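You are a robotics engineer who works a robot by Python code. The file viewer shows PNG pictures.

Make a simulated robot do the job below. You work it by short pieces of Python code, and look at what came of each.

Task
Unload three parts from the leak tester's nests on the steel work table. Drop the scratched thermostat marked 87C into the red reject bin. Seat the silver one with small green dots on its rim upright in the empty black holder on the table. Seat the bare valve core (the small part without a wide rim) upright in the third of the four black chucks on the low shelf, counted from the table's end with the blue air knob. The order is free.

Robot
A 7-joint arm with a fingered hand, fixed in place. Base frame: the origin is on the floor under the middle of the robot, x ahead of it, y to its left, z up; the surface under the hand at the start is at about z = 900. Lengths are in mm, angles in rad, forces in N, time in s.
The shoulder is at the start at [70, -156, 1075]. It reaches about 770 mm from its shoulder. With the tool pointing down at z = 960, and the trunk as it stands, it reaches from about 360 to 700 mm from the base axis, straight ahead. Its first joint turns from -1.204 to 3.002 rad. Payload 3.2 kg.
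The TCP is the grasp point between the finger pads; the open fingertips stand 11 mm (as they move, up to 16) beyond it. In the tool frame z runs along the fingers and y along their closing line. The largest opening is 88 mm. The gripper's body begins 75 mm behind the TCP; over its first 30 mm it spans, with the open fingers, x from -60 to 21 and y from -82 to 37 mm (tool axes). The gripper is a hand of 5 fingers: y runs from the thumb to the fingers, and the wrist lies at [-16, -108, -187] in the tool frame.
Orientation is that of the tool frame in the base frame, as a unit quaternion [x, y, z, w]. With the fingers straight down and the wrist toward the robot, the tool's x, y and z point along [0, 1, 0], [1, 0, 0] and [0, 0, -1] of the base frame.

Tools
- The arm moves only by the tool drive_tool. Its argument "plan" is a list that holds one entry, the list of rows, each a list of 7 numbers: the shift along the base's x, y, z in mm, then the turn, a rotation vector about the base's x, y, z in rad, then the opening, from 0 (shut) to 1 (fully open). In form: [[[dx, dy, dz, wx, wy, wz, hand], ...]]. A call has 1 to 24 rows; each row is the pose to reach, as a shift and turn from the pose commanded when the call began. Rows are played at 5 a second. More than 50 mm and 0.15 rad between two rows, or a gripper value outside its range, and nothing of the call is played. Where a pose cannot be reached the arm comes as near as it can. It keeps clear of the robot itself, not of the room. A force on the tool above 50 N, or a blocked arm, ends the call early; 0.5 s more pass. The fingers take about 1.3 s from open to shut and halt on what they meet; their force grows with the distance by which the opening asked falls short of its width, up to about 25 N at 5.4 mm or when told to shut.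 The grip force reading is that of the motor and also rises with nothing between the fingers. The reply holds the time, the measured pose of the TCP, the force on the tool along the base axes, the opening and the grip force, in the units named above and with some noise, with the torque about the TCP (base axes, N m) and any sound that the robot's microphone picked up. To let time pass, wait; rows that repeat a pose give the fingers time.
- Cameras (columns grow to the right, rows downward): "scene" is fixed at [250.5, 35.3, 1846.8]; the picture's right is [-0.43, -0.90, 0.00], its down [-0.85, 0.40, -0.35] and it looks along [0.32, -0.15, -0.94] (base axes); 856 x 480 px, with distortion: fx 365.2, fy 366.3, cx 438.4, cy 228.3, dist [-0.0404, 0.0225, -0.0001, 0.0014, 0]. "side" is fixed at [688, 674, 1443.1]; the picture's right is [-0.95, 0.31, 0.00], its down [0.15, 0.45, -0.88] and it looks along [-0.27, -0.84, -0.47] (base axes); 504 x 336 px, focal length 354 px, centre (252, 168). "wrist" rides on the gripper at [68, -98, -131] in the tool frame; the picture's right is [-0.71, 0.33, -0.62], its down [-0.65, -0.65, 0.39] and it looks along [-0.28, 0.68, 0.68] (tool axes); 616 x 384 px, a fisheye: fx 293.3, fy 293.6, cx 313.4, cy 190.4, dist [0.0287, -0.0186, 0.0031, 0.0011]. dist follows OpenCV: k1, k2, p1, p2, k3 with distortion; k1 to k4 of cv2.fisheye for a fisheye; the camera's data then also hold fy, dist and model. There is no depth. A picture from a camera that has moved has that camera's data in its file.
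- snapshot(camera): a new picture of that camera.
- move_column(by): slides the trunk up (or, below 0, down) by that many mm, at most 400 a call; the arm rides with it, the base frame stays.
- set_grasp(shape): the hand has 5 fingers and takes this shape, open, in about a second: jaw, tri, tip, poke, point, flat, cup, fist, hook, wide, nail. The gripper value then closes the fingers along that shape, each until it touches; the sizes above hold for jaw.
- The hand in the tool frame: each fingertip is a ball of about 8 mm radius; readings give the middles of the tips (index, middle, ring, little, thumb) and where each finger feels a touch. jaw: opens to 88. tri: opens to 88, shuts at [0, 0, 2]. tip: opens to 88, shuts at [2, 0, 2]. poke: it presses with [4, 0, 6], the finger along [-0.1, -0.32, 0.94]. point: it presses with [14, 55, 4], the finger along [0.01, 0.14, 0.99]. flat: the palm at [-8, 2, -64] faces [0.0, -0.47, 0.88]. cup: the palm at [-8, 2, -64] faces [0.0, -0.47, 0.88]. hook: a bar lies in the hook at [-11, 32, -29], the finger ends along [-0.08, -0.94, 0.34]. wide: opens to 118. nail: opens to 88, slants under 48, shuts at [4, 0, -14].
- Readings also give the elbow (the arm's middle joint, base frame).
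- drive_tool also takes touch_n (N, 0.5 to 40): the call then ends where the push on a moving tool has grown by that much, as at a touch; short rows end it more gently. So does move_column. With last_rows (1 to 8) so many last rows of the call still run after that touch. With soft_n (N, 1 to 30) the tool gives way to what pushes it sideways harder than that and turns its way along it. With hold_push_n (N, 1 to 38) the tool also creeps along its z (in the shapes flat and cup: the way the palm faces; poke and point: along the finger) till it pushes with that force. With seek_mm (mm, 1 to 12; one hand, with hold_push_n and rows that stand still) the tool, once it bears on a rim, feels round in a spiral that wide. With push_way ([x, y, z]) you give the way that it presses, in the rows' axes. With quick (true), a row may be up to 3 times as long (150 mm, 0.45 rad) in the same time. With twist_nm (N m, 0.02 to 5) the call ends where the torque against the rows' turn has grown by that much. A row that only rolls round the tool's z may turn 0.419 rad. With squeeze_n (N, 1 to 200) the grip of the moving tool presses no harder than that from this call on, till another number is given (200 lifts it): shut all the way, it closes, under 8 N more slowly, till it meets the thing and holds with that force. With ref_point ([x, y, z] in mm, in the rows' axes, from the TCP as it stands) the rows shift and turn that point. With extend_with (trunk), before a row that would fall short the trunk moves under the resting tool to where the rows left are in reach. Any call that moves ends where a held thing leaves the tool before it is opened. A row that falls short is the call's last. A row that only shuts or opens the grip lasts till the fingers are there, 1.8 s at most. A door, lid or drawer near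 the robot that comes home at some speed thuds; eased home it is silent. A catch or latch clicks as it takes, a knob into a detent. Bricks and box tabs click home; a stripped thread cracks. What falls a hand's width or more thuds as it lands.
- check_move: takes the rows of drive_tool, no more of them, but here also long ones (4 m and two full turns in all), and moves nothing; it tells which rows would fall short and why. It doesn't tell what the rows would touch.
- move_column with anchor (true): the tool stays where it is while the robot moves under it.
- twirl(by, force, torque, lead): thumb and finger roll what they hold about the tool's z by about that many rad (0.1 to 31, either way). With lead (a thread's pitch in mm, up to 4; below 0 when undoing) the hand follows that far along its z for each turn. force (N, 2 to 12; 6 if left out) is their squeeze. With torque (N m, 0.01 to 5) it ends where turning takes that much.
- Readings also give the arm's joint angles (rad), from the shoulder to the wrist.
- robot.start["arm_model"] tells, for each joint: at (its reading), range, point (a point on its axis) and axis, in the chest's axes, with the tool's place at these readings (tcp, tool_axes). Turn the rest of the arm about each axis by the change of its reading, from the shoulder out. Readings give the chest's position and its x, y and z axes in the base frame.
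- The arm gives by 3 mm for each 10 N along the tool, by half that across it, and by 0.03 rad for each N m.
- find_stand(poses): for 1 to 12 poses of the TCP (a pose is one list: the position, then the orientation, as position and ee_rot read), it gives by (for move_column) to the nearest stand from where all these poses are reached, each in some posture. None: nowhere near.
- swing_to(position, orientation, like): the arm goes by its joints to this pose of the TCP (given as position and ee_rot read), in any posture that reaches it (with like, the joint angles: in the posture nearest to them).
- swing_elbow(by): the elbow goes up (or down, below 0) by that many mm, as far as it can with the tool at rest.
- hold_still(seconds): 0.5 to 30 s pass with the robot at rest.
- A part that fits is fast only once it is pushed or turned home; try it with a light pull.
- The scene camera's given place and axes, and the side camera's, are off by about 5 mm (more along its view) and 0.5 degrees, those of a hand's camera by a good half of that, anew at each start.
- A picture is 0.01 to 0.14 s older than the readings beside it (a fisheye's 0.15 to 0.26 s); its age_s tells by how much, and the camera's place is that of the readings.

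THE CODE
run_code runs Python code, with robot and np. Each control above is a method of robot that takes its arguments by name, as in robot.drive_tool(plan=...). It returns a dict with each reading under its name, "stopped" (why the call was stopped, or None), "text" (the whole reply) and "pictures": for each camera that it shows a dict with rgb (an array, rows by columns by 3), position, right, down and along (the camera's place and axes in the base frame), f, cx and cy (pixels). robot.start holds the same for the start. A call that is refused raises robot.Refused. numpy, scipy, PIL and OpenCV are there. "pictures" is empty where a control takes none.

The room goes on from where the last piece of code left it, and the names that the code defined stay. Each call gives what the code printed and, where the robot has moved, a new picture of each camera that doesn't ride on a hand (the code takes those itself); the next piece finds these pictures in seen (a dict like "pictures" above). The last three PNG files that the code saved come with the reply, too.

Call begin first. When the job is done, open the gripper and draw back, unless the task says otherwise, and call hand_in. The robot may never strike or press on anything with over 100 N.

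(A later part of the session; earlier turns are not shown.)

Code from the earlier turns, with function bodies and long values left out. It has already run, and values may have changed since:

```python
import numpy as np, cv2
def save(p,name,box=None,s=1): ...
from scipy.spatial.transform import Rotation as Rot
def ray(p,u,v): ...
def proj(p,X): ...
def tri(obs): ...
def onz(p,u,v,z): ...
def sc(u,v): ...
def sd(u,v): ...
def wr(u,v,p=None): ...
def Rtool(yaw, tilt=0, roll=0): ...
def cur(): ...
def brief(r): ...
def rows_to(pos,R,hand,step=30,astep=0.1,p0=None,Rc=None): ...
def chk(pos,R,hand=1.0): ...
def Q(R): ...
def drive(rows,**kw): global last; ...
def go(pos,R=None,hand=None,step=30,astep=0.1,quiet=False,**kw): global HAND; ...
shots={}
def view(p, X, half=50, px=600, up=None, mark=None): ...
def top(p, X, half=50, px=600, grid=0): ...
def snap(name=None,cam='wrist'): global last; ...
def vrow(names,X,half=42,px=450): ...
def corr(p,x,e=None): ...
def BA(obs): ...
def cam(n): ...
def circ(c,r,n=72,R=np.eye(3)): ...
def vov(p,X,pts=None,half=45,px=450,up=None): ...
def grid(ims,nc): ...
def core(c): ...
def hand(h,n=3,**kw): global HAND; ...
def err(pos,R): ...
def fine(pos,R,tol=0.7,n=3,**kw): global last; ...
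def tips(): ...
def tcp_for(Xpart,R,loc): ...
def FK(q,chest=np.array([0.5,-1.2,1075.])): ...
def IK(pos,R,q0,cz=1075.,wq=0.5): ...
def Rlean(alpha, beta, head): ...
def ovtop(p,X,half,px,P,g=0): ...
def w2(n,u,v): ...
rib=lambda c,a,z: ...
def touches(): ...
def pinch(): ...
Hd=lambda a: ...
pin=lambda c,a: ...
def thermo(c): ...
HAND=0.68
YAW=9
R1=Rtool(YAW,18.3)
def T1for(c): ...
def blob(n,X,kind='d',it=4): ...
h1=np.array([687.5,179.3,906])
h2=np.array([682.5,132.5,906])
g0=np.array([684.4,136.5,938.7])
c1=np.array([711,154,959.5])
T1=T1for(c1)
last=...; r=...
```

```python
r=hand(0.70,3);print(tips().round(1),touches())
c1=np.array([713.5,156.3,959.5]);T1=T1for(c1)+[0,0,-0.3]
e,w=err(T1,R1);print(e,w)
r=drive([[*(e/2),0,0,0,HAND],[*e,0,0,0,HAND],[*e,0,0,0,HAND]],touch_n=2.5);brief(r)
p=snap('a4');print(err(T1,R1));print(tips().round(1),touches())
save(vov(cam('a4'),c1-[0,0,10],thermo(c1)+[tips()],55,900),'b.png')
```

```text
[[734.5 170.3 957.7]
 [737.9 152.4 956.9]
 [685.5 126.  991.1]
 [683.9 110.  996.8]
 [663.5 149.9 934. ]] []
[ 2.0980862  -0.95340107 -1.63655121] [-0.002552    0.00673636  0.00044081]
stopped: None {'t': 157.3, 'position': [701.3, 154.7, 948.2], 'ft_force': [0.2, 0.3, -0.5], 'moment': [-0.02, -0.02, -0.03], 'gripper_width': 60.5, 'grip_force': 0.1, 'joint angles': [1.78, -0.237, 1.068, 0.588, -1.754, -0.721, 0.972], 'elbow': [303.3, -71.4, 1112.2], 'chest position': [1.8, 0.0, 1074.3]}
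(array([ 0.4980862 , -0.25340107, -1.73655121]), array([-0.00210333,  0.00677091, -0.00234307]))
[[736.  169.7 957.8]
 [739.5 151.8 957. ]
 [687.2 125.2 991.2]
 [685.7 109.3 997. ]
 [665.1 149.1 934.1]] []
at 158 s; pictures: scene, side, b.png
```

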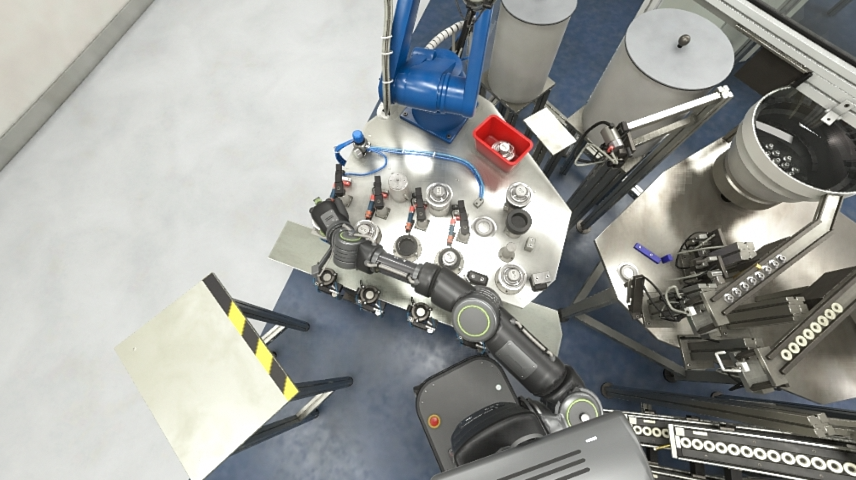

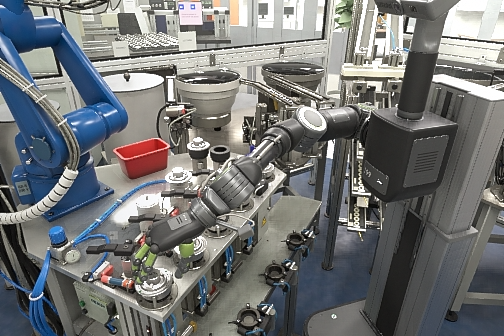

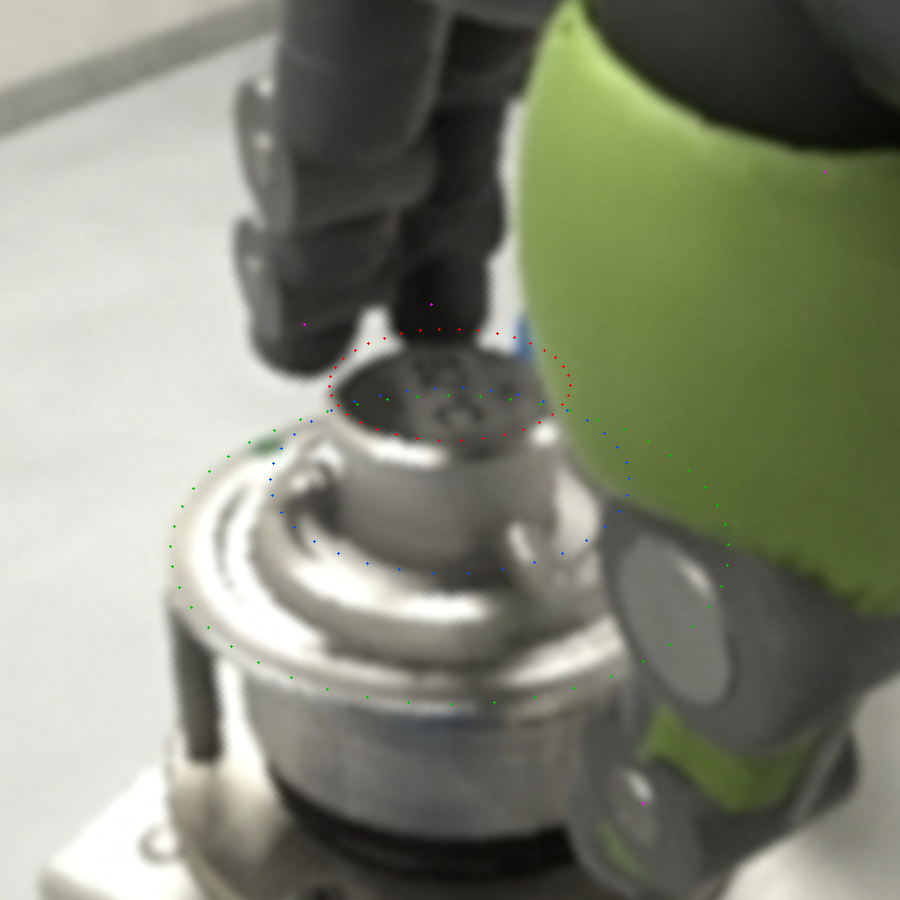

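```python
wv=-np.radians(0.8)*Hd(YAW+90)
r=drive([[0,0,-1.2,*(wv/2),HAND],[0,0,-2.4,*wv,HAND],[0,0,-2.4,*wv,HAND]],touch_n=2.5);brief(r)
p=snap('a5');print(tips().round(1),touches())
r=hand(0.0,4,squeeze_n=6)
for i in range(2):
    r=robot.hold_still(seconds=1.5);last=r
    print(r['position'],r['gripper_width'],r['grip_force'],r.get('mean force'),r['fingertips'],r.get('touch'))
p=snap('a6');print(tips().round(1),touches())
save(np.hstack([vov(cam(n),c1-[0,0,10],thermo(c1)+[tips()],55,750) for n in ('a5','a6')]),'b.png')
```

```text
stopped: None {'t': 158.8, 'position': [701.5, 153.6, 944.5], 'ft_force': [-0.2, 0.4, -0.2], 'moment': [0.0, 0.01, 0.01], 'gripper_width': 60.5, 'grip_force': 0.0, 'joint angles': [1.782, -0.234, 1.056, 0.6, -1.766, -0.712, 0.993], 'elbow': [305.1, -71.5, 1109.4], 'chest position': [1.7, 0.0, 1074.3]}
[[736.1 168.8 953.8]
 [739.5 150.9 953.1]
 [687.1 124.5 987.1]
 [685.5 108.5 993. ]
 [665.3 148.  929.8]] []
[701.5, 154.1, 944.4] 49.9 6.4 [-0.31, -0.18, 0.13] [[9.8, 34.0, 1.6], [-9.6, 30.2, 3.6], [-27.5, -3.5, -56.0], [-42.0, -5.0, -59.4], [-0.5, -30.8, 2.2]] [[7.2, 27.6, -3.7], [-6.8, 25.1, 1.4], None, None, [-0.3, -25.7, 1.1]]
[701.4, 154.2, 944.5] 49.6 5.8 [-0.66, 0.02, 0.13] [[9.8, 34.0, 1.6], [-9.6, 30.2, 3.6], [-29.1, -1.9, -56.0], [-43.0, -4.7, -60.5], [-1.6, -30.7, 1.8]] [[7.3, 28.2, -4.8], [-7.1, 24.4, 0.9], None, None, [-0.4, -25.3, 1.1]]
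[[ 732.1  169.1  954. ]
 [ 732.3  149.4  951. ]
 [ 686.2  122.6  997. ]
 [ 684.3  108.2 1000.4]
 [ 673.6  148.1  932.8]] [array([724.5, 164.5, 958. ]), array([726.7, 151.1, 952.3]), None, None, array([678.4, 149.7, 935.4])]
at 165 s; pictures: scene, side, b.png
```

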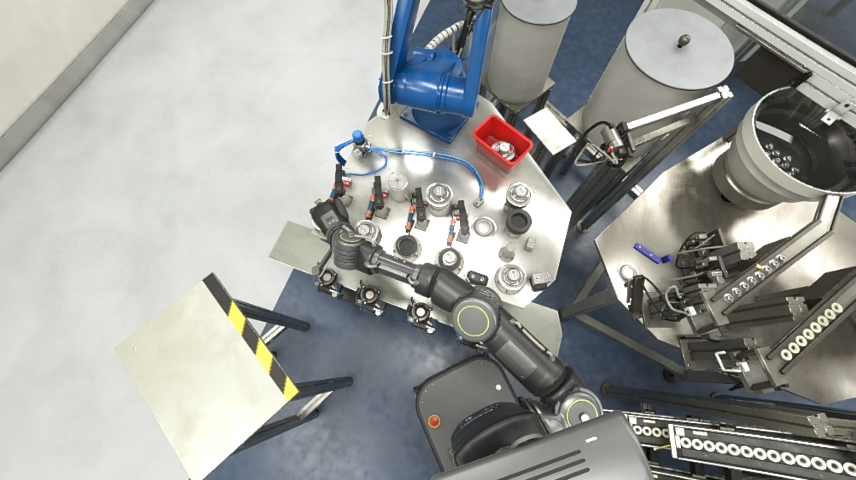

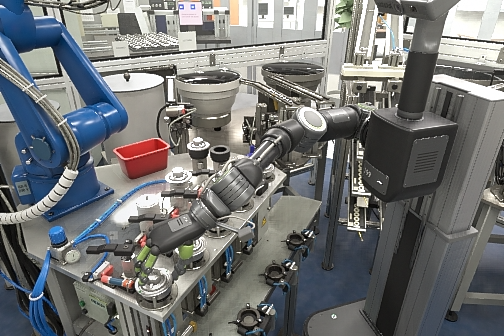

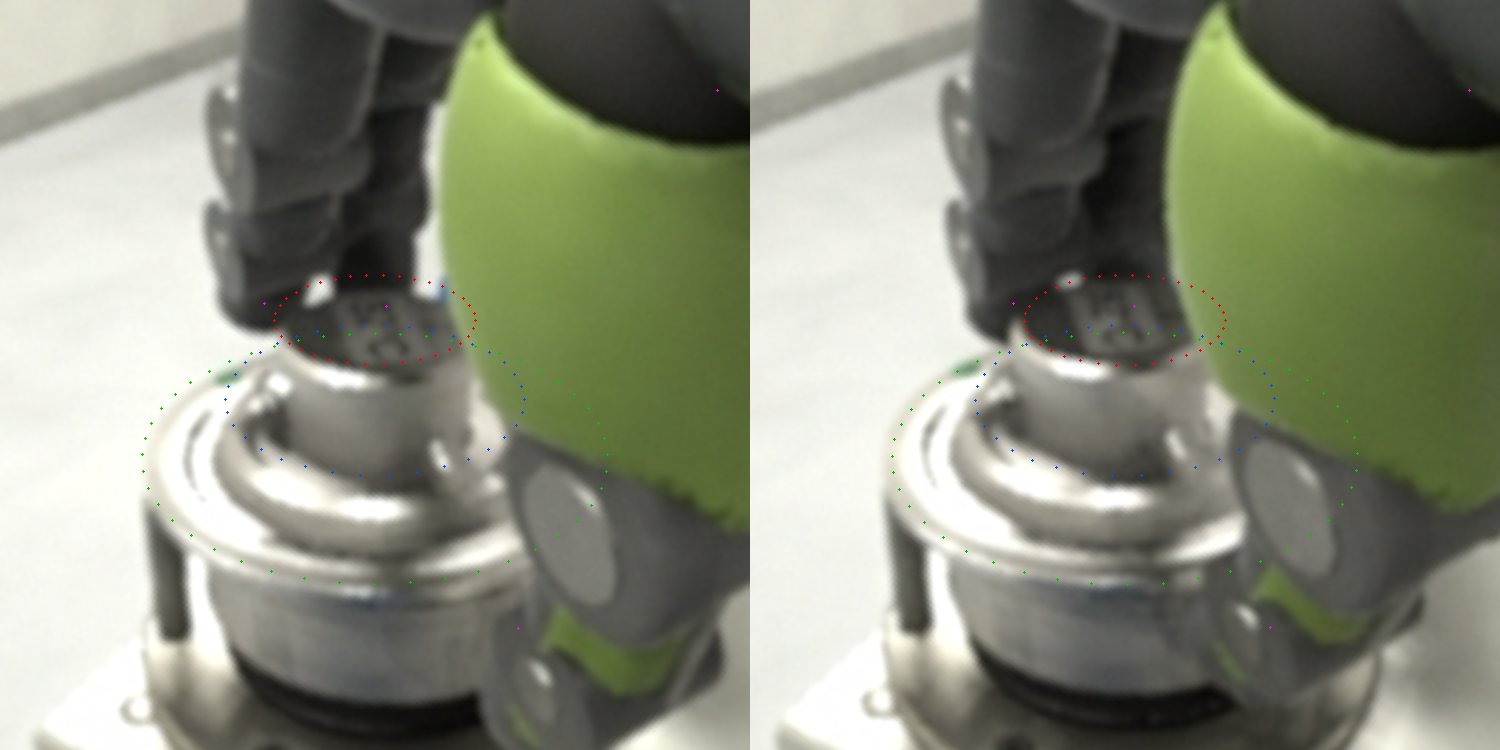

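```python
def stat():
    print(last['t'],last['position'],last['gripper_width'],last['grip_force'],last.get('mean force'),[last['fingertips'][i] for i in (0,1,4)],last.get('touch'))
r=drive([[0,0,z,0,0,0,0] for z in (1.5,3,5)],touch_n=5);print(r['stopped']);stat()
p=snap('a7');stat()
for i in range(3):
    last=robot.hold_still(seconds=2.5);stat()
p=snap('a8');stat()
def crop(n,box=(220,180,360,320),s=5): return cv2.resize(shots[n]['rgb'][box[1]:box[3],box[0]:box[2]],None,fx=s,fy=s,interpolation=cv2.INTER_CUBIC)
save(grid([crop(n,(200,170,350,320),3.5) for n in ('a6','a7','a8')],3),'b.png')
```

```text
None
165.8 [701.5, 152.8, 949.2] 49.5 5.9 None [[9.8, 34.0, 1.6], [-9.6, 30.2, 3.6], [-1.6, -30.7, 1.8]] [[6.7, 27.7, -3.1], [-6.9, 25.3, 2.4], None, None, [-1.9, -25.4, 2.1]]
166.4 [701.4, 152.7, 949.0] 48.7 5.8 [-0.42, 0.52, -0.42] [[9.8, 34.0, 1.6], [-9.6, 30.0, 3.0], [0.0, -30.0, 1.9]] [[7.5, 27.8, -3.2], [-7.2, 24.9, 1.7], None, None, [-0.4, -25.3, 0.5]]
168.9 [701.3, 152.6, 948.9] 49.1 6.6 [-0.28, 0.2, -0.46] [[9.8, 34.0, 1.6], [-9.6, 30.0, 3.0], [0.0, -30.0, 1.9]] [[7.3, 27.4, -4.4], [-7.1, 25.3, 1.6], None, None, [-0.7, -24.9, 0.8]]
171.4 [701.1, 152.9, 948.9] 48.4 6.1 [-0.55, 0.37, -0.69] [[9.8, 34.0, 1.6], [-9.5, 28.0, 3.9], [-0.9, -28.9, 2.2]] [[8.2, 28.1, -4.0], [-7.0, 23.1, 1.7], None, None, [-1.9, -25.6, 0.4]]
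173.9 [701.2, 152.5, 948.9] 48.4 5.9 [-1.03, 0.05, -0.6] [[9.8, 34.0, 1.6], [-9.5, 28.0, 3.9], [0.2, -29.2, 2.2]] [[7.6, 28.3, -4.3], [-7.7, 22.7, 1.5], None, None, [-0.4, -24.9, -1.0]]
174.5 [701.2, 152.5, 948.9] 48.4 6.2 [-1.0, 0.06, -0.17] [[9.8, 34.0, 1.6], [-9.5, 28.0, 3.9], [0.2, -29.2, 2.2]] [[7.5, 27.8, -3.9], [-6.7, 23.5, 1.3], None, None, [0.7, -25.3, -1.6]]
at 175 s; pictures: scene, side, b.png
```

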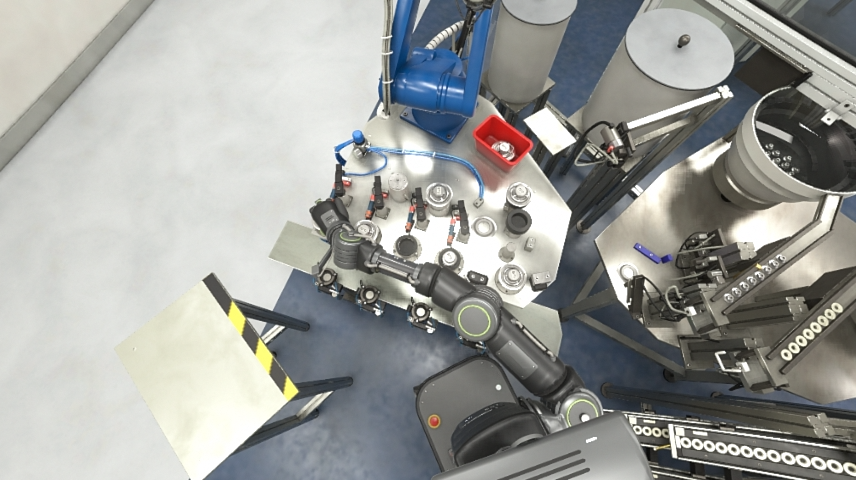

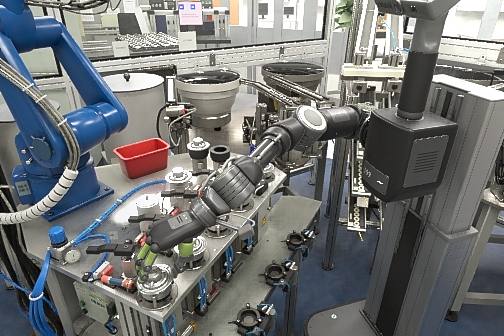

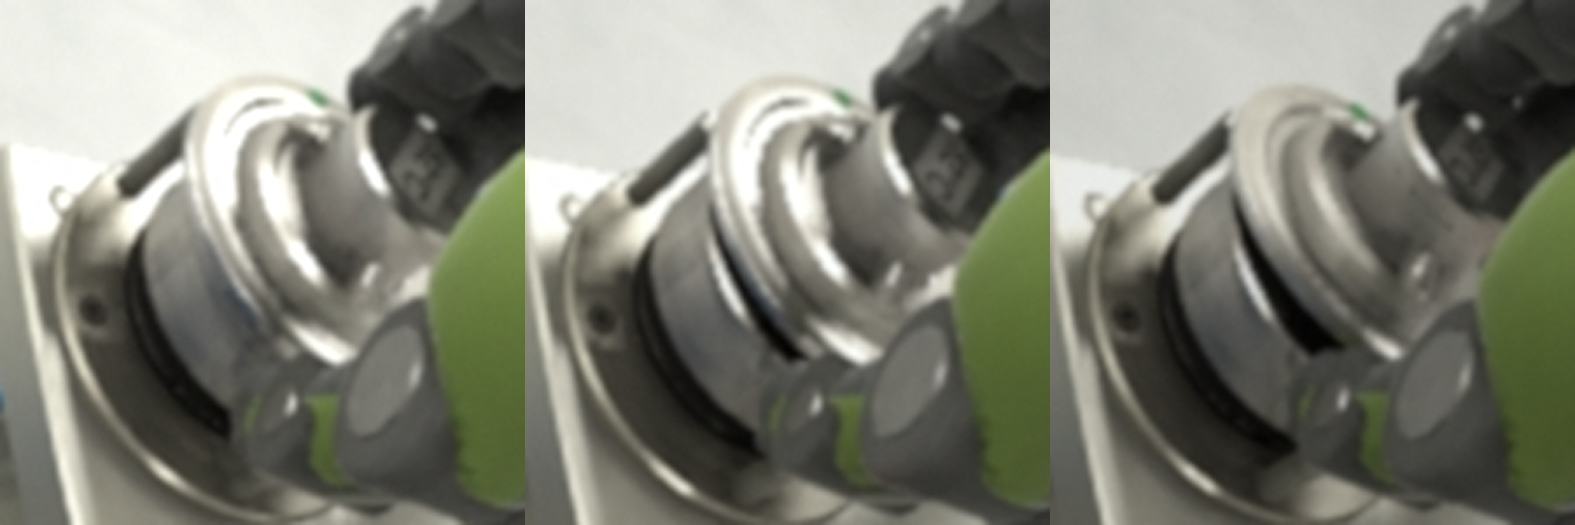

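```python
def tilt_rows(deg,lift,n=3):
    p,R=cur();piv=R@np.array([0,25,0.]);rows=[]
    for i in range(1,n+1):
        wv=-np.radians(deg*i/n)*Hd(YAW+90)
        d=piv-Rot.from_rotvec(wv).apply(piv)+[0,0,lift*i/n]
        rows.append([*d,*wv,0.0])
    return rows
r=drive(tilt_rows(5,6),touch_n=5);print(r['stopped']);stat()
p=snap('a9');stat()
for i in range(3):
    last=robot.hold_still(seconds=2.5);stat()
p=snap('a10');stat()
save(grid([crop(n,(200,170,350,320),3.5) for n in ('a8','a9','a10')],3),'b.png')
```

```text
None
175.6 [701.3, 152.2, 951.9] 48.4 5.1 None [[9.8, 34.0, 1.6], [-9.5, 27.2, 3.5], [0.2, -29.2, 2.2]] [[6.6, 28.1, -2.5], [-5.8, 21.3, 1.4], None, None, [0.6, -26.7, 1.4]]
176.2 [701.4, 152.2, 952.0] 48.4 5.9 [-1.88, 0.57, 0.1] [[9.8, 34.0, 1.6], [-9.5, 27.2, 3.5], [0.2, -29.2, 2.2]] [[7.3, 28.4, -3.1], [-5.6, 22.3, 0.5], None, None, [-0.1, -27.0, 2.3]]
178.7 [702.0, 153.7, 953.5] 49.1 6.3 [-2.18, 0.9, -0.39] [[9.6, 32.9, 1.6], [-9.6, 25.3, 3.3], [0.2, -29.2, 2.2]] [[7.6, 27.8, -4.2], [-7.3, 21.6, 1.2], None, None, [-2.0, -27.3, 3.9]]
181.2 [702.1, 153.3, 953.7] 47.9 6.2 [-2.18, 1.5, -0.27] [[9.4, 32.6, 2.1], [-9.2, 26.1, 3.2], [0.2, -28.5, 2.3]] [[7.9, 28.0, -3.1], [-6.0, 21.1, 2.4], None, None, [-0.8, -26.3, 2.1]]
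183.7 [702.1, 153.2, 953.7] 47.9 6.1 [-1.93, 1.41, -0.03] [[9.4, 32.6, 2.1], [-9.2, 26.1, 3.2], [0.2, -28.5, 2.3]] [[8.4, 27.6, -3.0], [-6.1, 22.5, 2.3], None, None, [-0.5, -26.9, 1.2]]
184.3 [702.1, 153.2, 953.7] 47.9 6.2 [-1.61, 1.22, 0.05] [[9.4, 32.6, 2.1], [-9.2, 26.1, 3.2], [0.2, -28.5, 2.3]] [[8.4, 28.4, -3.1], [-6.0, 22.2, 2.2], None, None, [-0.9, -27.4, 1.8]]
at 184 s; pictures: scene, side, b.png
```

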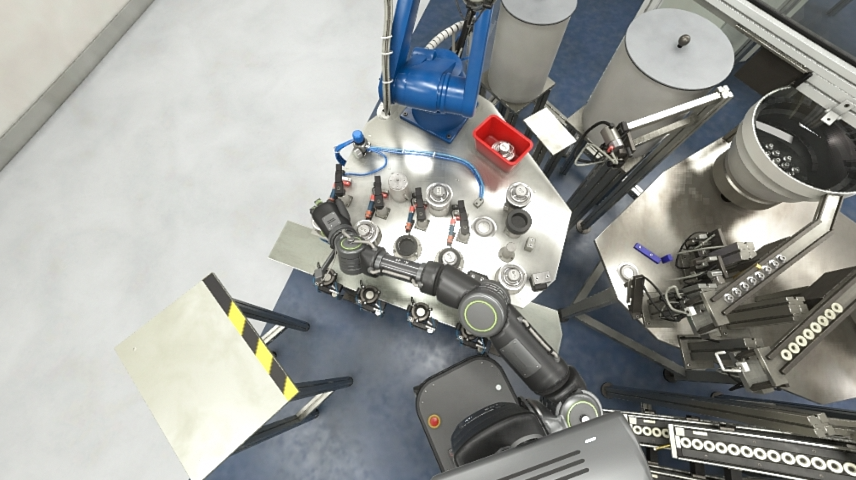

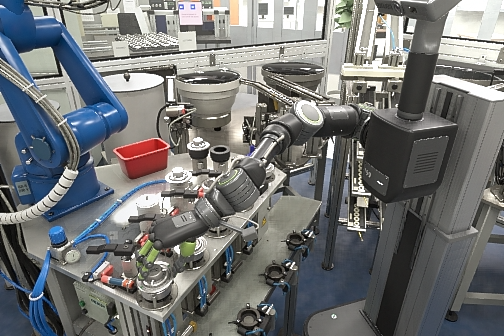

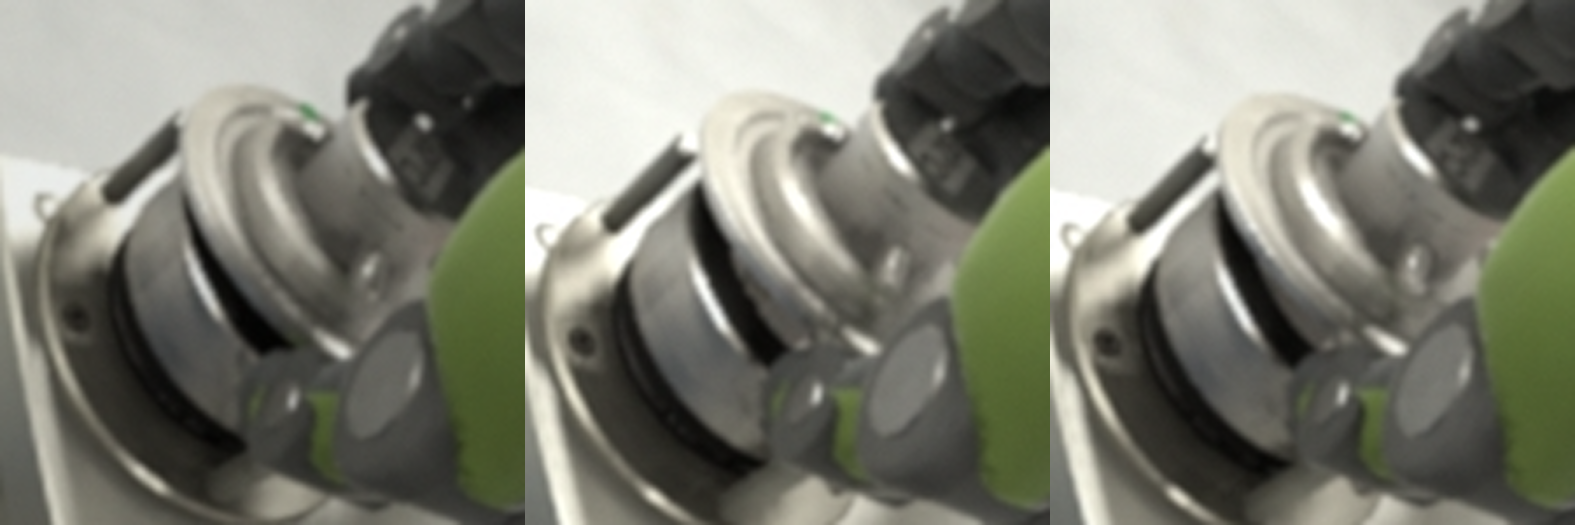

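```python
r=drive(tilt_rows(-5,-6));stat()
r=drive([[0,0,-z,0,0,0,0] for z in (1.5,3,4)],touch_n=2);print(r['stopped']);stat()
r=hand(0.72,3);stat()
r=drive([[-0.3*i,0,5*i,0,0,0,HAND] for i in range(1,11)],touch_n=3);brief(r)
p=snap('b1')
save(vov(cam('b1'),c1-[0,0,10],thermo(c1)+[tips()],55,900),'b.png')
```

```text
185.3 [702.0, 153.6, 951.2] 48.3 6.3 None [[8.7, 35.2, 2.5], [-8.9, 27.3, 3.0], [-0.1, -26.3, 2.8]] [[8.1, 28.9, -3.8], [-5.3, 24.6, 5.7], None, None, [-0.9, -25.4, 2.6]]
stopped in row 3: the force on the tool changed by as much as was asked; the commanded pose now lies on the row's line, as far along as the tool got
186.5 [701.6, 153.7, 950.8] 48.6 5.7 None [[9.8, 34.2, 2.0], [-8.9, 27.3, 3.0], [-0.1, -26.3, 2.8]] [[7.5, 29.0, -3.0], [-5.1, 25.2, 5.0], None, None, [-0.1, -25.7, 2.0]]
188.2 [701.7, 153.7, 950.7] 65.4 0.2 [-0.08, 0.24, 0.37] [[10.2, 38.4, 0.6], [-8.3, 39.0, 3.8], [0.0, -41.0, 1.1]] None
stopped: None {'t': 190.8, 'position': [697.6, 153.4, 999.6], 'ft_force': [0.5, -0.7, -0.2], 'moment': [0.02, 0.0, 0.02], 'gripper_width': 65.7, 'grip_force': 0.0, 'joint angles': [1.871, -0.227, 1.131, 0.592, -1.702, -0.791, 0.902], 'elbow': [298.5, -73.2, 1127.8], 'chest position': [1.4, 0.3, 1071.6]}
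at 191 s; pictures: scene, side, b.png
```

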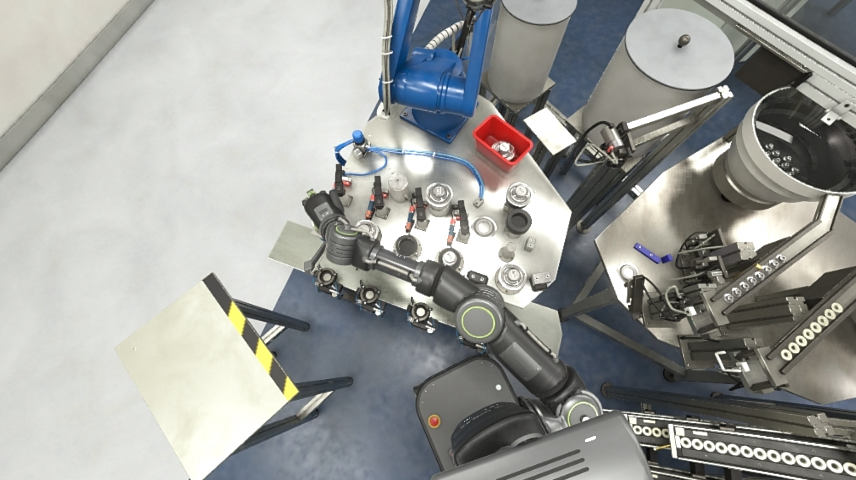

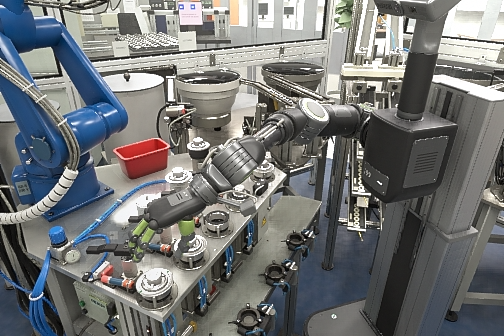

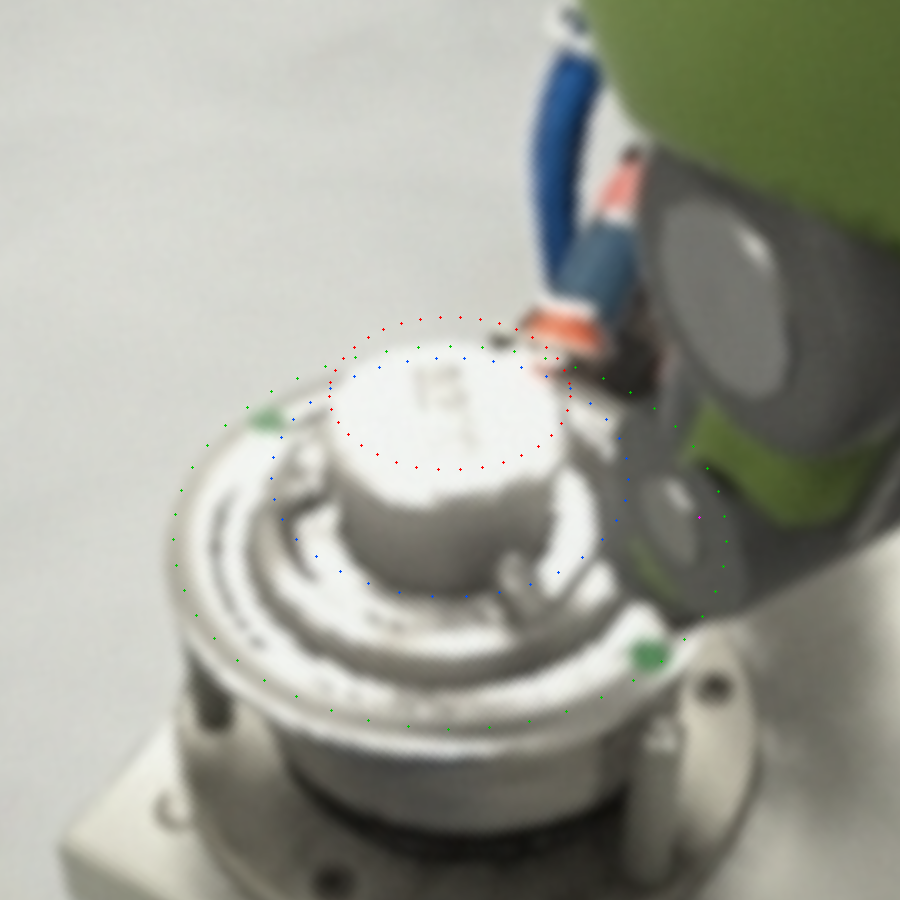

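```python
def dots(n,c,z=939.5):
    out=[]
    for g in (c+np.array([-24,-17.5,-20]),c+np.array([24,17.5,-20])):
        u,v=blob(n,g,'g');out.append(onz(cam(n),u,v,z))
    return np.array(out)
for n,c in (('a1',[711,154,959.5]),('b1',[709,157.5,959.5])):
    d=dots(n,np.array(c));print(n,d,d.mean(0),onz(cam(n),*blob(n,h1),906))
```

```text
a1 [[687.2 135.8 939.5]
 [739.2 172.6 939.5]] [713.2 154.2 939.5] [687.  177.6 906. ]
b1 [[683.6 140.3 939.5]
 [736.4 175.3 939.5]] [710.  157.8 939.5] [686.2 178.6 906. ]
at 191 s; pictures: none, as the robot has not moved
```

```python
YAW=8;R1=Rtool(YAW,19.0)
c1=np.array([709.5,157.8,959.5]);T1=T1for(c1)+[0,0,-0.8];print(T1)
hand(0.68)
go(T1+[0,0,22],R1,step=8,touch_n=3)
go(T1+[0,0,8],R1,step=5,touch_n=2.5)
print(err(T1+[0,0,8],R1))
go(T1,R1,step=3,touch_n=2.5)
p=snap('b2');brief(last);print(err(T1,R1));print(tips().round(1),last.get('touch'))
save(np.hstack([vov(cam('b2'),c1-[0,0,10],thermo(c1)+[tips()],55,750),vov(cam('a6'),[713.5,157.3,950],thermo(np.array([713.5,157.3,960])),55,750)]),'b.png')
save(grid([crop(n,(200,170,350,320),3.5) for n in ('a3','a6','b2')],3),'a.png')
```

```text
[697.73657193 156.146758   946.25290015]
stopped: None {'t': 194.4, 'position': [698.6, 156.0, 967.5], 'ft_force': [-0.1, 0.2, -0.3], 'moment': [0.0, 0.01, 0.01], 'gripper_width': 56.7, 'grip_force': 0.0, 'joint angles': [1.827, -0.248, 1.075, 0.59, -1.726, -0.761, 0.963], 'elbow': [300.2, -72.8, 1119.3], 'chest position': [1.5, -0.1, 1072.7]}
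stopped: None {'t': 195.4, 'position': [696.5, 156.3, 954.5], 'ft_force': [-0.3, -0.1, 1.0], 'moment': [0.03, -0.03, 0.03], 'gripper_width': 56.7, 'grip_force': 0.0, 'joint angles': [1.827, -0.225, 1.044, 0.648, -1.752, -0.738, 1.038], 'elbow': [304.0, -75.4, 1120.6], 'chest position': [1.4, -0.5, 1072.7]}
(array([ 1.23657193, -0.153242  , -0.24709985]), array([-0.00665764, -0.00014887, -0.00072301]))
stopped: None {'t': 196.4, 'position': [699.4, 155.4, 947.4], 'ft_force': [-0.2, 0.0, 0.8], 'moment': [0.07, 0.0, 0.01], 'gripper_width': 56.8, 'grip_force': 0.1, 'joint angles': [1.796, -0.253, 1.044, 0.59, -1.74, -0.735, 1.002], 'elbow': [301.1, -68.7, 1112.0], 'chest position': [1.4, -0.1, 1072.7]}
stopped: None {'t': 197.0, 'position': [699.2, 155.3, 946.9], 'ft_force': [-0.3, 1.1, 0.8], 'moment': [-0.01, -0.03, -0.03], 'gripper_width': 57.3, 'grip_force': 0.2, 'joint angles': [1.796, -0.253, 1.042, 0.592, -1.74, -0.735, 1.004], 'elbow': [301.1, -68.7, 1112.0], 'chest position': [1.4, -0.2, 1072.7]}
(array([-1.46342807,  0.846758  , -0.64709985]), array([ 0.00252606, -0.00813215, -0.00071777]))
[[732.1 170.5 956.5]
 [736.2 151.4 955.3]
 [684.5 123.8 990.8]
 [682.7 110.5 995.1]
 [662.4 150.5 932. ]] None
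at 197 s; pictures: scene, side, b.png, a.png
```

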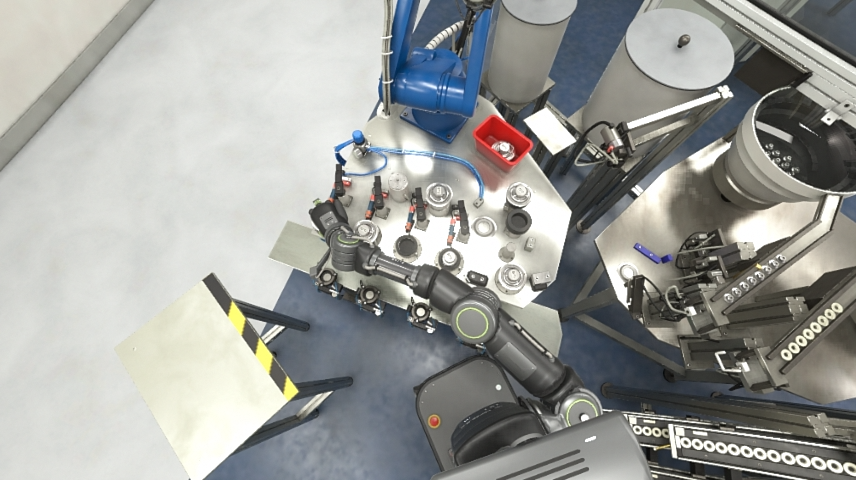

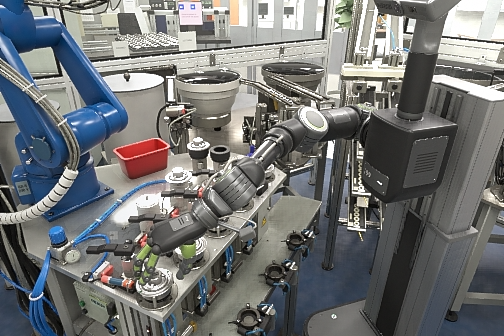

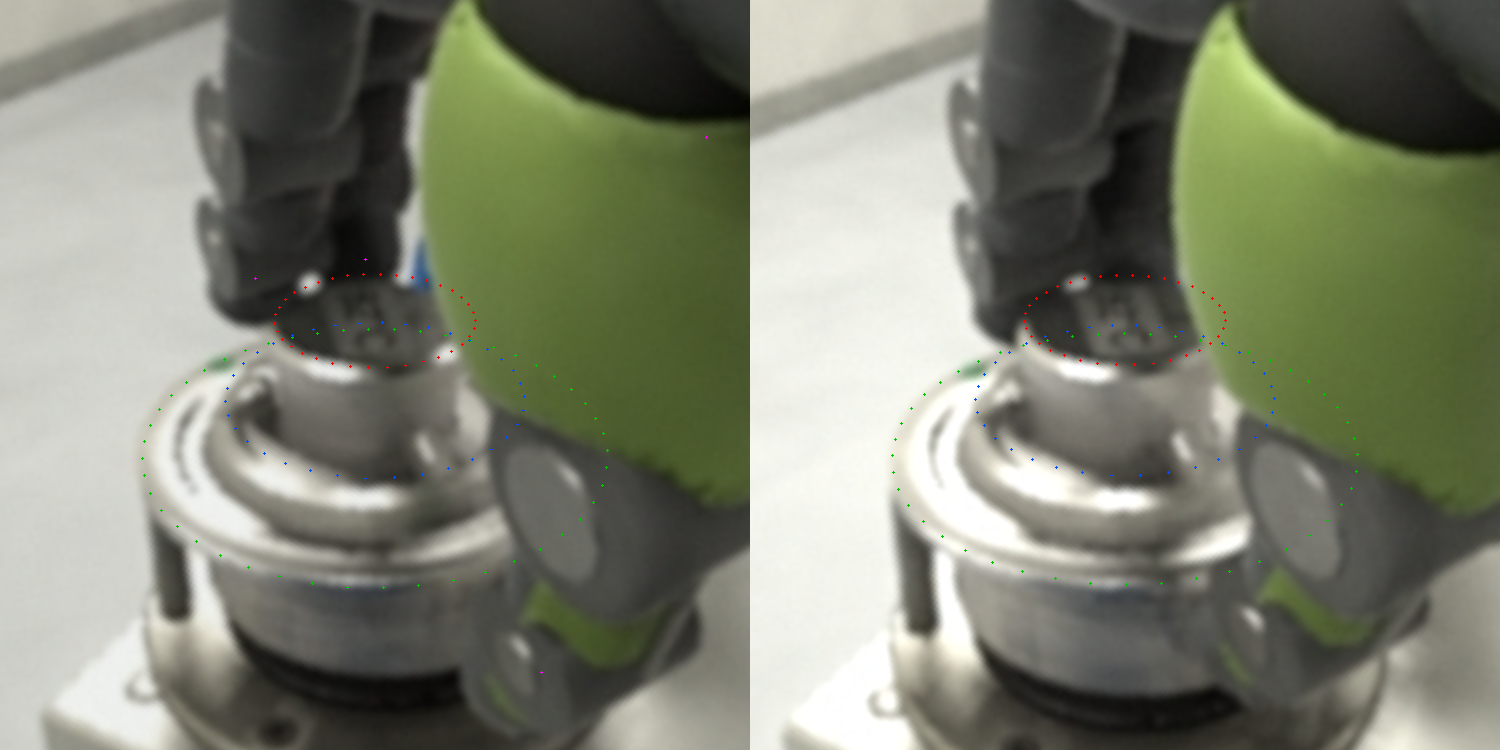

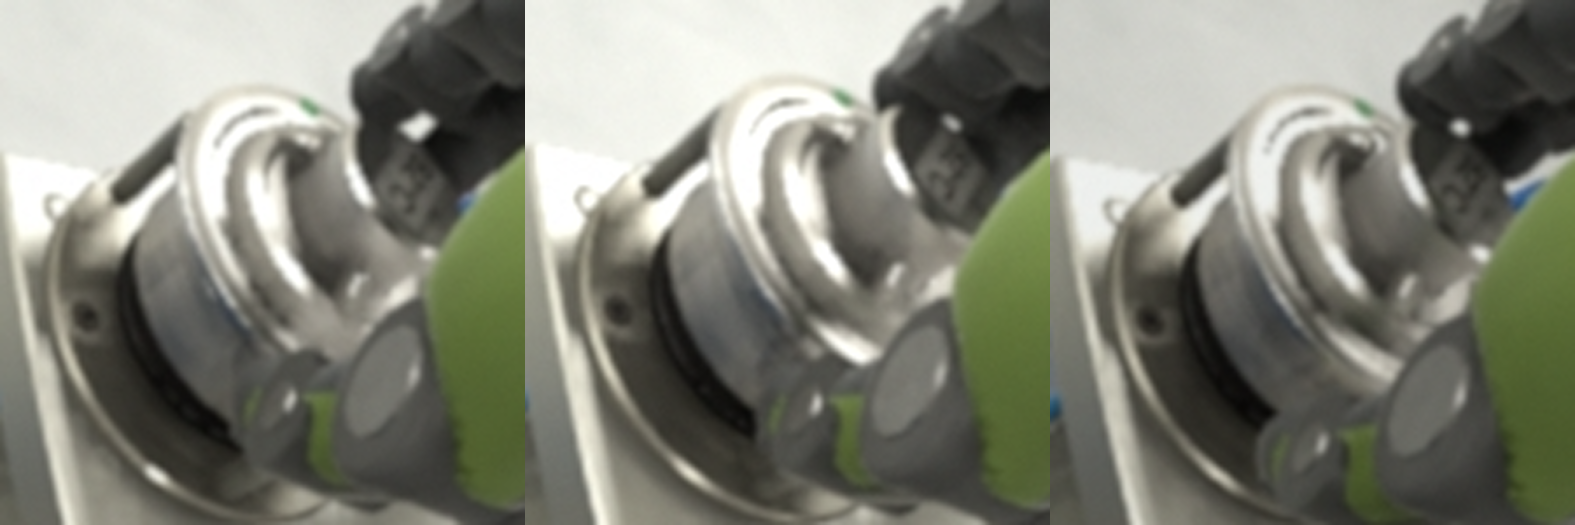

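```python
r=drive([[-0.3,0,-0.5,0,0,0,HAND],[-0.6,0,-1.0,0,0,0,HAND]],touch_n=2.5);stat()
r=hand(0.0,4,squeeze_n=5);stat()
p=snap('b3');stat();print(tips().round(1),touches())
ok=all(last['touch'][i] is not None for i in (0,1,4))
if ok:
    r=drive([[-0.5*z/12,-1.5*z/12,z,0,0,0,0] for z in (2,5,8,12)],touch_n=5);print(r['stopped']);stat()
    p=snap('b4');stat()
    last=robot.hold_still(seconds=3);stat()
    p=snap('b5');stat()
    save(grid([crop(n,(200,170,350,320),3.5) for n in ('b3','b4','b5')],3),'a.png')
else: save(crop('b3'),'a.png')
```

```text
197.9 [698.5, 156.4, 945.0] 57.5 0.1 None [[8.9, 35.9, 2.5], [-9.1, 36.9, 3.5], [0.4, -39.9, 2.3]] [[7.4, 27.3, -2.4], None, None, None, None]
199.7 [698.4, 156.1, 944.6] 56.4 4.7 [-0.02, -0.19, -0.04] [[9.1, 40.0, 1.0], [-8.7, 31.4, 2.7], [0.1, -30.7, 2.4]] [None, [-6.7, 25.4, 1.2], None, None, [1.2, -23.7, 2.7]]
200.3 [698.4, 156.1, 944.6] 56.4 4.7 [-0.32, -0.3, 0.06] [[9.1, 40.0, 1.0], [-8.7, 31.4, 2.7], [0.1, -30.7, 2.4]] [None, [-7.3, 26.8, 2.7], None, None, [0.5, -24.5, 2.8]]
[[735.  170.5 956.3]
 [729.9 151.8 952. ]
 [681.7 125.1 993.8]
 [679.2 110.7 997.7]
 [670.3 152.2 932.6]] [None, array([725.4, 152.6, 950.6]), None, None, array([676.2, 153.5, 934.2])]
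at 200 s; pictures: scene, side, a.png
```

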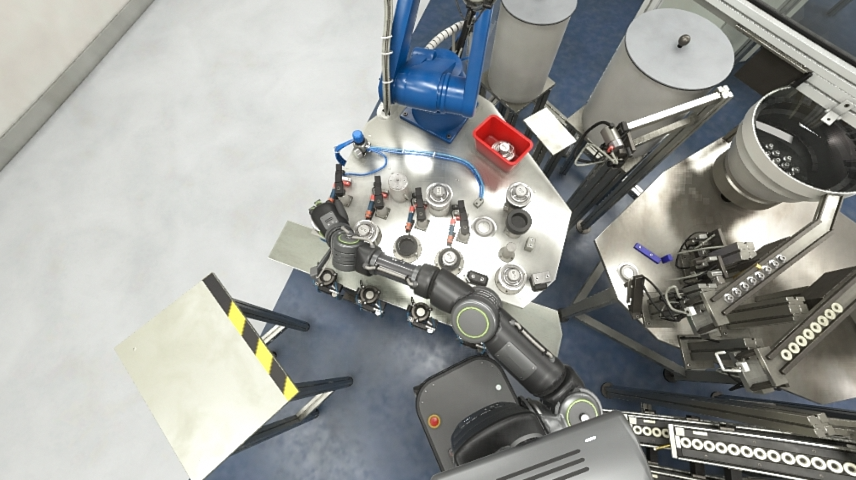

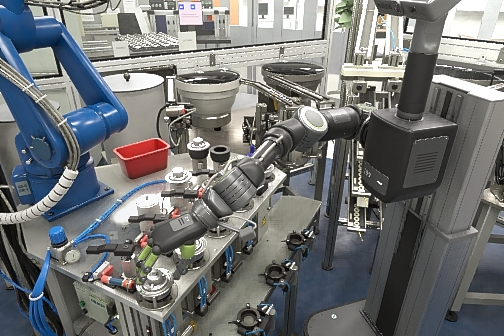

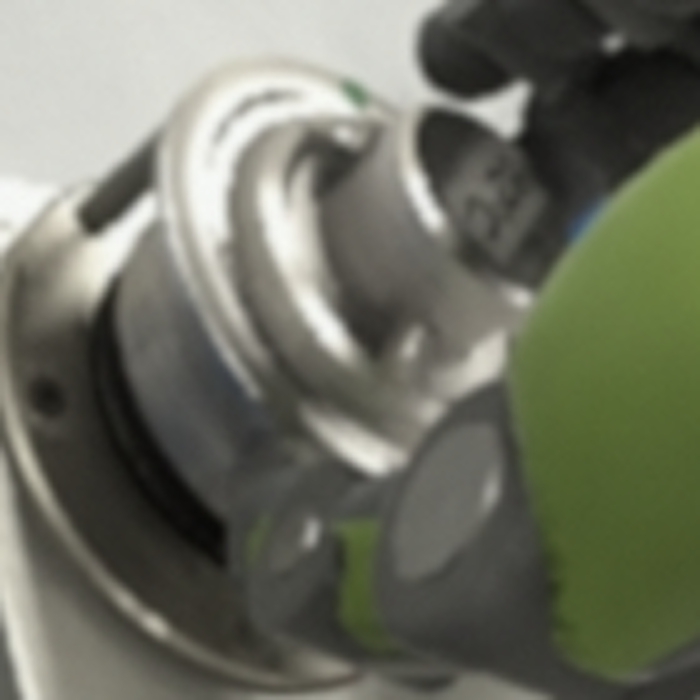

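```python
r=hand(0.8,3);stat()
rows=tilt_rows(0.9,0,2)
for i,x in enumerate(rows): x[6]=HAND;x[0]+=0.5*(i+1)
r=drive(rows+[rows[-1]],touch_n=2.5);stat()
r=hand(0.0,4,squeeze_n=5);stat()
T_=[]
for i in range(3):
    last=robot.hold_still(seconds=0.5);stat()
p=snap('b3');stat();print(tips().round(1),touches())
save(grid([crop(n,(200,170,350,320),3.5) for n in ('a3','a6','b3')],3),'a.png')
```

```text
202.1 [698.4, 156.2, 944.8] 72.9 0.1 [0.07, 0.05, 0.01] [[8.5, 42.5, 0.6], [-8.9, 42.3, 3.1], [0.4, -44.4, 2.3]] None
202.8 [698.9, 155.0, 943.8] 73.3 0.0 None [[8.5, 42.5, 0.6], [-8.9, 42.3, 3.1], [0.4, -44.4, 2.3]] None
205.2 [698.9, 154.9, 943.3] 49.4 5.1 [0.33, 0.0, 0.13] [[9.7, 32.1, 1.9], [-9.6, 28.6, 2.6], [-0.5, -32.1, 2.0]] [[8.3, 26.9, -5.5], [-6.9, 23.8, 0.8], None, None, [1.1, -26.4, -0.4]]
205.7 [698.9, 154.9, 943.5] 49.7 5.0 [0.1, -0.15, 0.2] [[9.7, 32.1, 1.9], [-9.6, 28.6, 2.6], [-0.5, -32.1, 2.0]] [[8.1, 27.1, -4.9], [-7.5, 22.2, 0.9], None, None, [1.5, -26.0, -1.0]]
206.2 [699.0, 154.9, 943.5] 49.7 5.2 [0.28, -0.11, -0.24] [[9.7, 32.1, 1.9], [-9.6, 28.6, 2.6], [-0.5, -32.1, 2.0]] [[7.2, 27.1, -5.2], [-6.3, 23.5, 0.9], None, None, [0.9, -26.5, 0.1]]
206.7 [699.0, 154.9, 943.5] 49.7 5.2 [-0.27, -0.57, -0.47] [[9.7, 32.1, 1.9], [-9.6, 28.6, 2.6], [-0.5, -32.1, 2.0]] [[8.1, 26.9, -4.9], [-7.0, 22.6, 1.3], None, None, [0.5, -25.8, 0.1]]
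207.3 [698.9, 155.0, 943.5] 48.5 4.8 [0.03, 0.17, 0.1] [[9.7, 32.1, 1.9], [-9.6, 28.6, 2.6], [-1.5, -32.0, 2.3]] [[7.9, 27.2, -4.4], [-7.7, 23.7, 0.7], None, None, [0.5, -25.8, 0.2]]
[[728.2 168.7 952.5]
 [727.7 149.2 950.7]
 [681.  124.8 993.6]
 [679.1 111.1 997.7]
 [670.  149.6 930.6]] [array([721.8, 166.1, 956.8]), array([722.3, 150.4, 950.8]), None, None, array([674.8, 152.2, 934.6])]
at 207 s; pictures: scene, side, a.png
```

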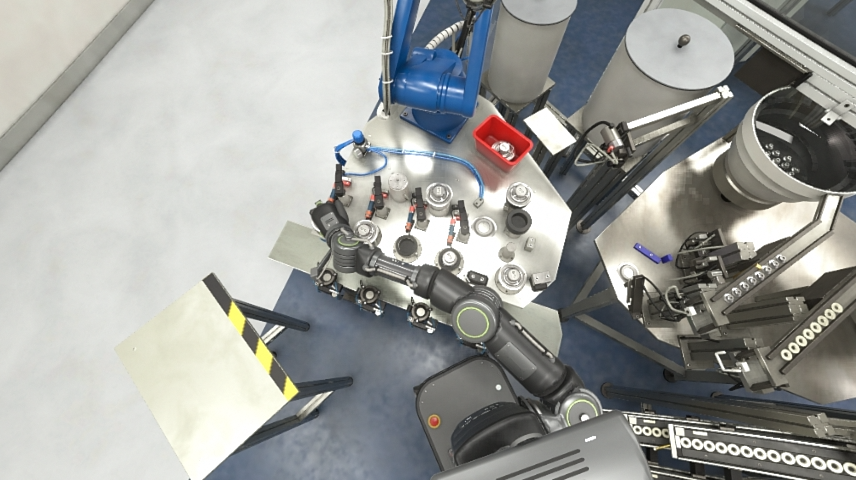

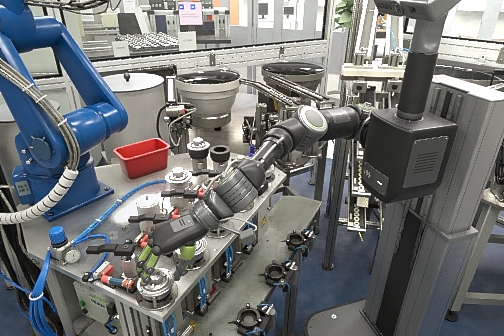

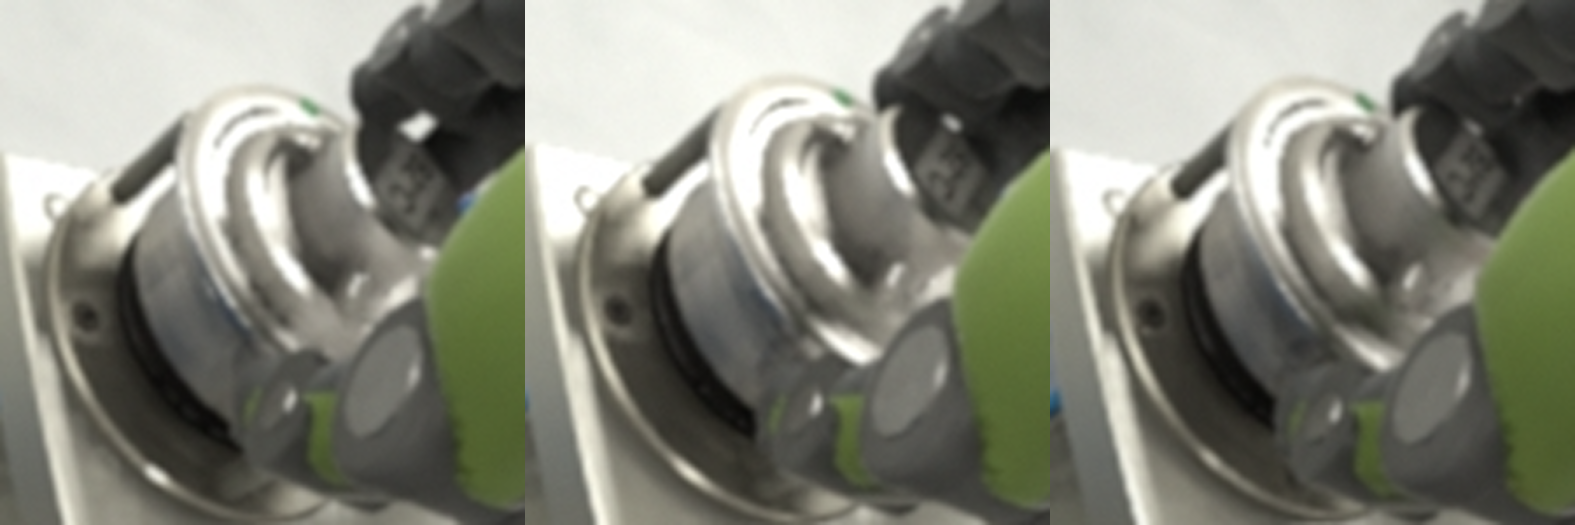

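```python
r=drive([[0,-1.5*z/12,z,0,0,0,0] for z in (2,5,8,12)],touch_n=5);print(r['stopped']);stat()
p=snap('b4');stat()
last=robot.hold_still(seconds=3);stat()
p=snap('b5');stat()
save(grid([crop(n,(200,170,350,320),3.5) for n in ('b3','b4','b5')],3),'a.png')
```

```text
None
208.9 [699.9, 153.7, 956.5] 45.1 4.8 None [[8.8, 31.1, 3.6], [-8.9, 28.2, 3.1], [0.1, -32.9, 3.2]] [[8.2, 25.2, -2.6], [-6.8, 22.3, 0.8], None, None, [-0.4, -26.7, -0.5]]
209.5 [700.1, 153.5, 956.7] 44.9 4.9 [-0.17, -0.18, -1.12] [[8.8, 31.1, 3.6], [-8.9, 28.2, 3.1], [0.1, -32.9, 3.2]] [[8.2, 23.9, -3.1], [-6.8, 22.6, 0.7], None, None, [0.8, -27.2, 0.0]]
212.5 [700.1, 153.5, 956.6] 44.9 5.1 [0.16, -0.04, -0.94] [[8.8, 31.1, 3.6], [-8.9, 28.2, 3.1], [0.1, -32.9, 3.2]] [[7.7, 24.6, -3.6], [-6.6, 22.5, 0.6], None, None, [-0.4, -27.0, 0.4]]
213.1 [700.0, 153.6, 956.6] 44.9 4.9 [0.24, 0.12, -0.55] [[8.8, 31.1, 3.6], [-8.9, 28.2, 3.1], [0.1, -32.9, 3.2]] [[8.2, 24.5, -3.3], [-7.0, 22.8, 1.2], None, None, [0.8, -27.4, -0.4]]
at 213 s; pictures: scene, side, a.png
```

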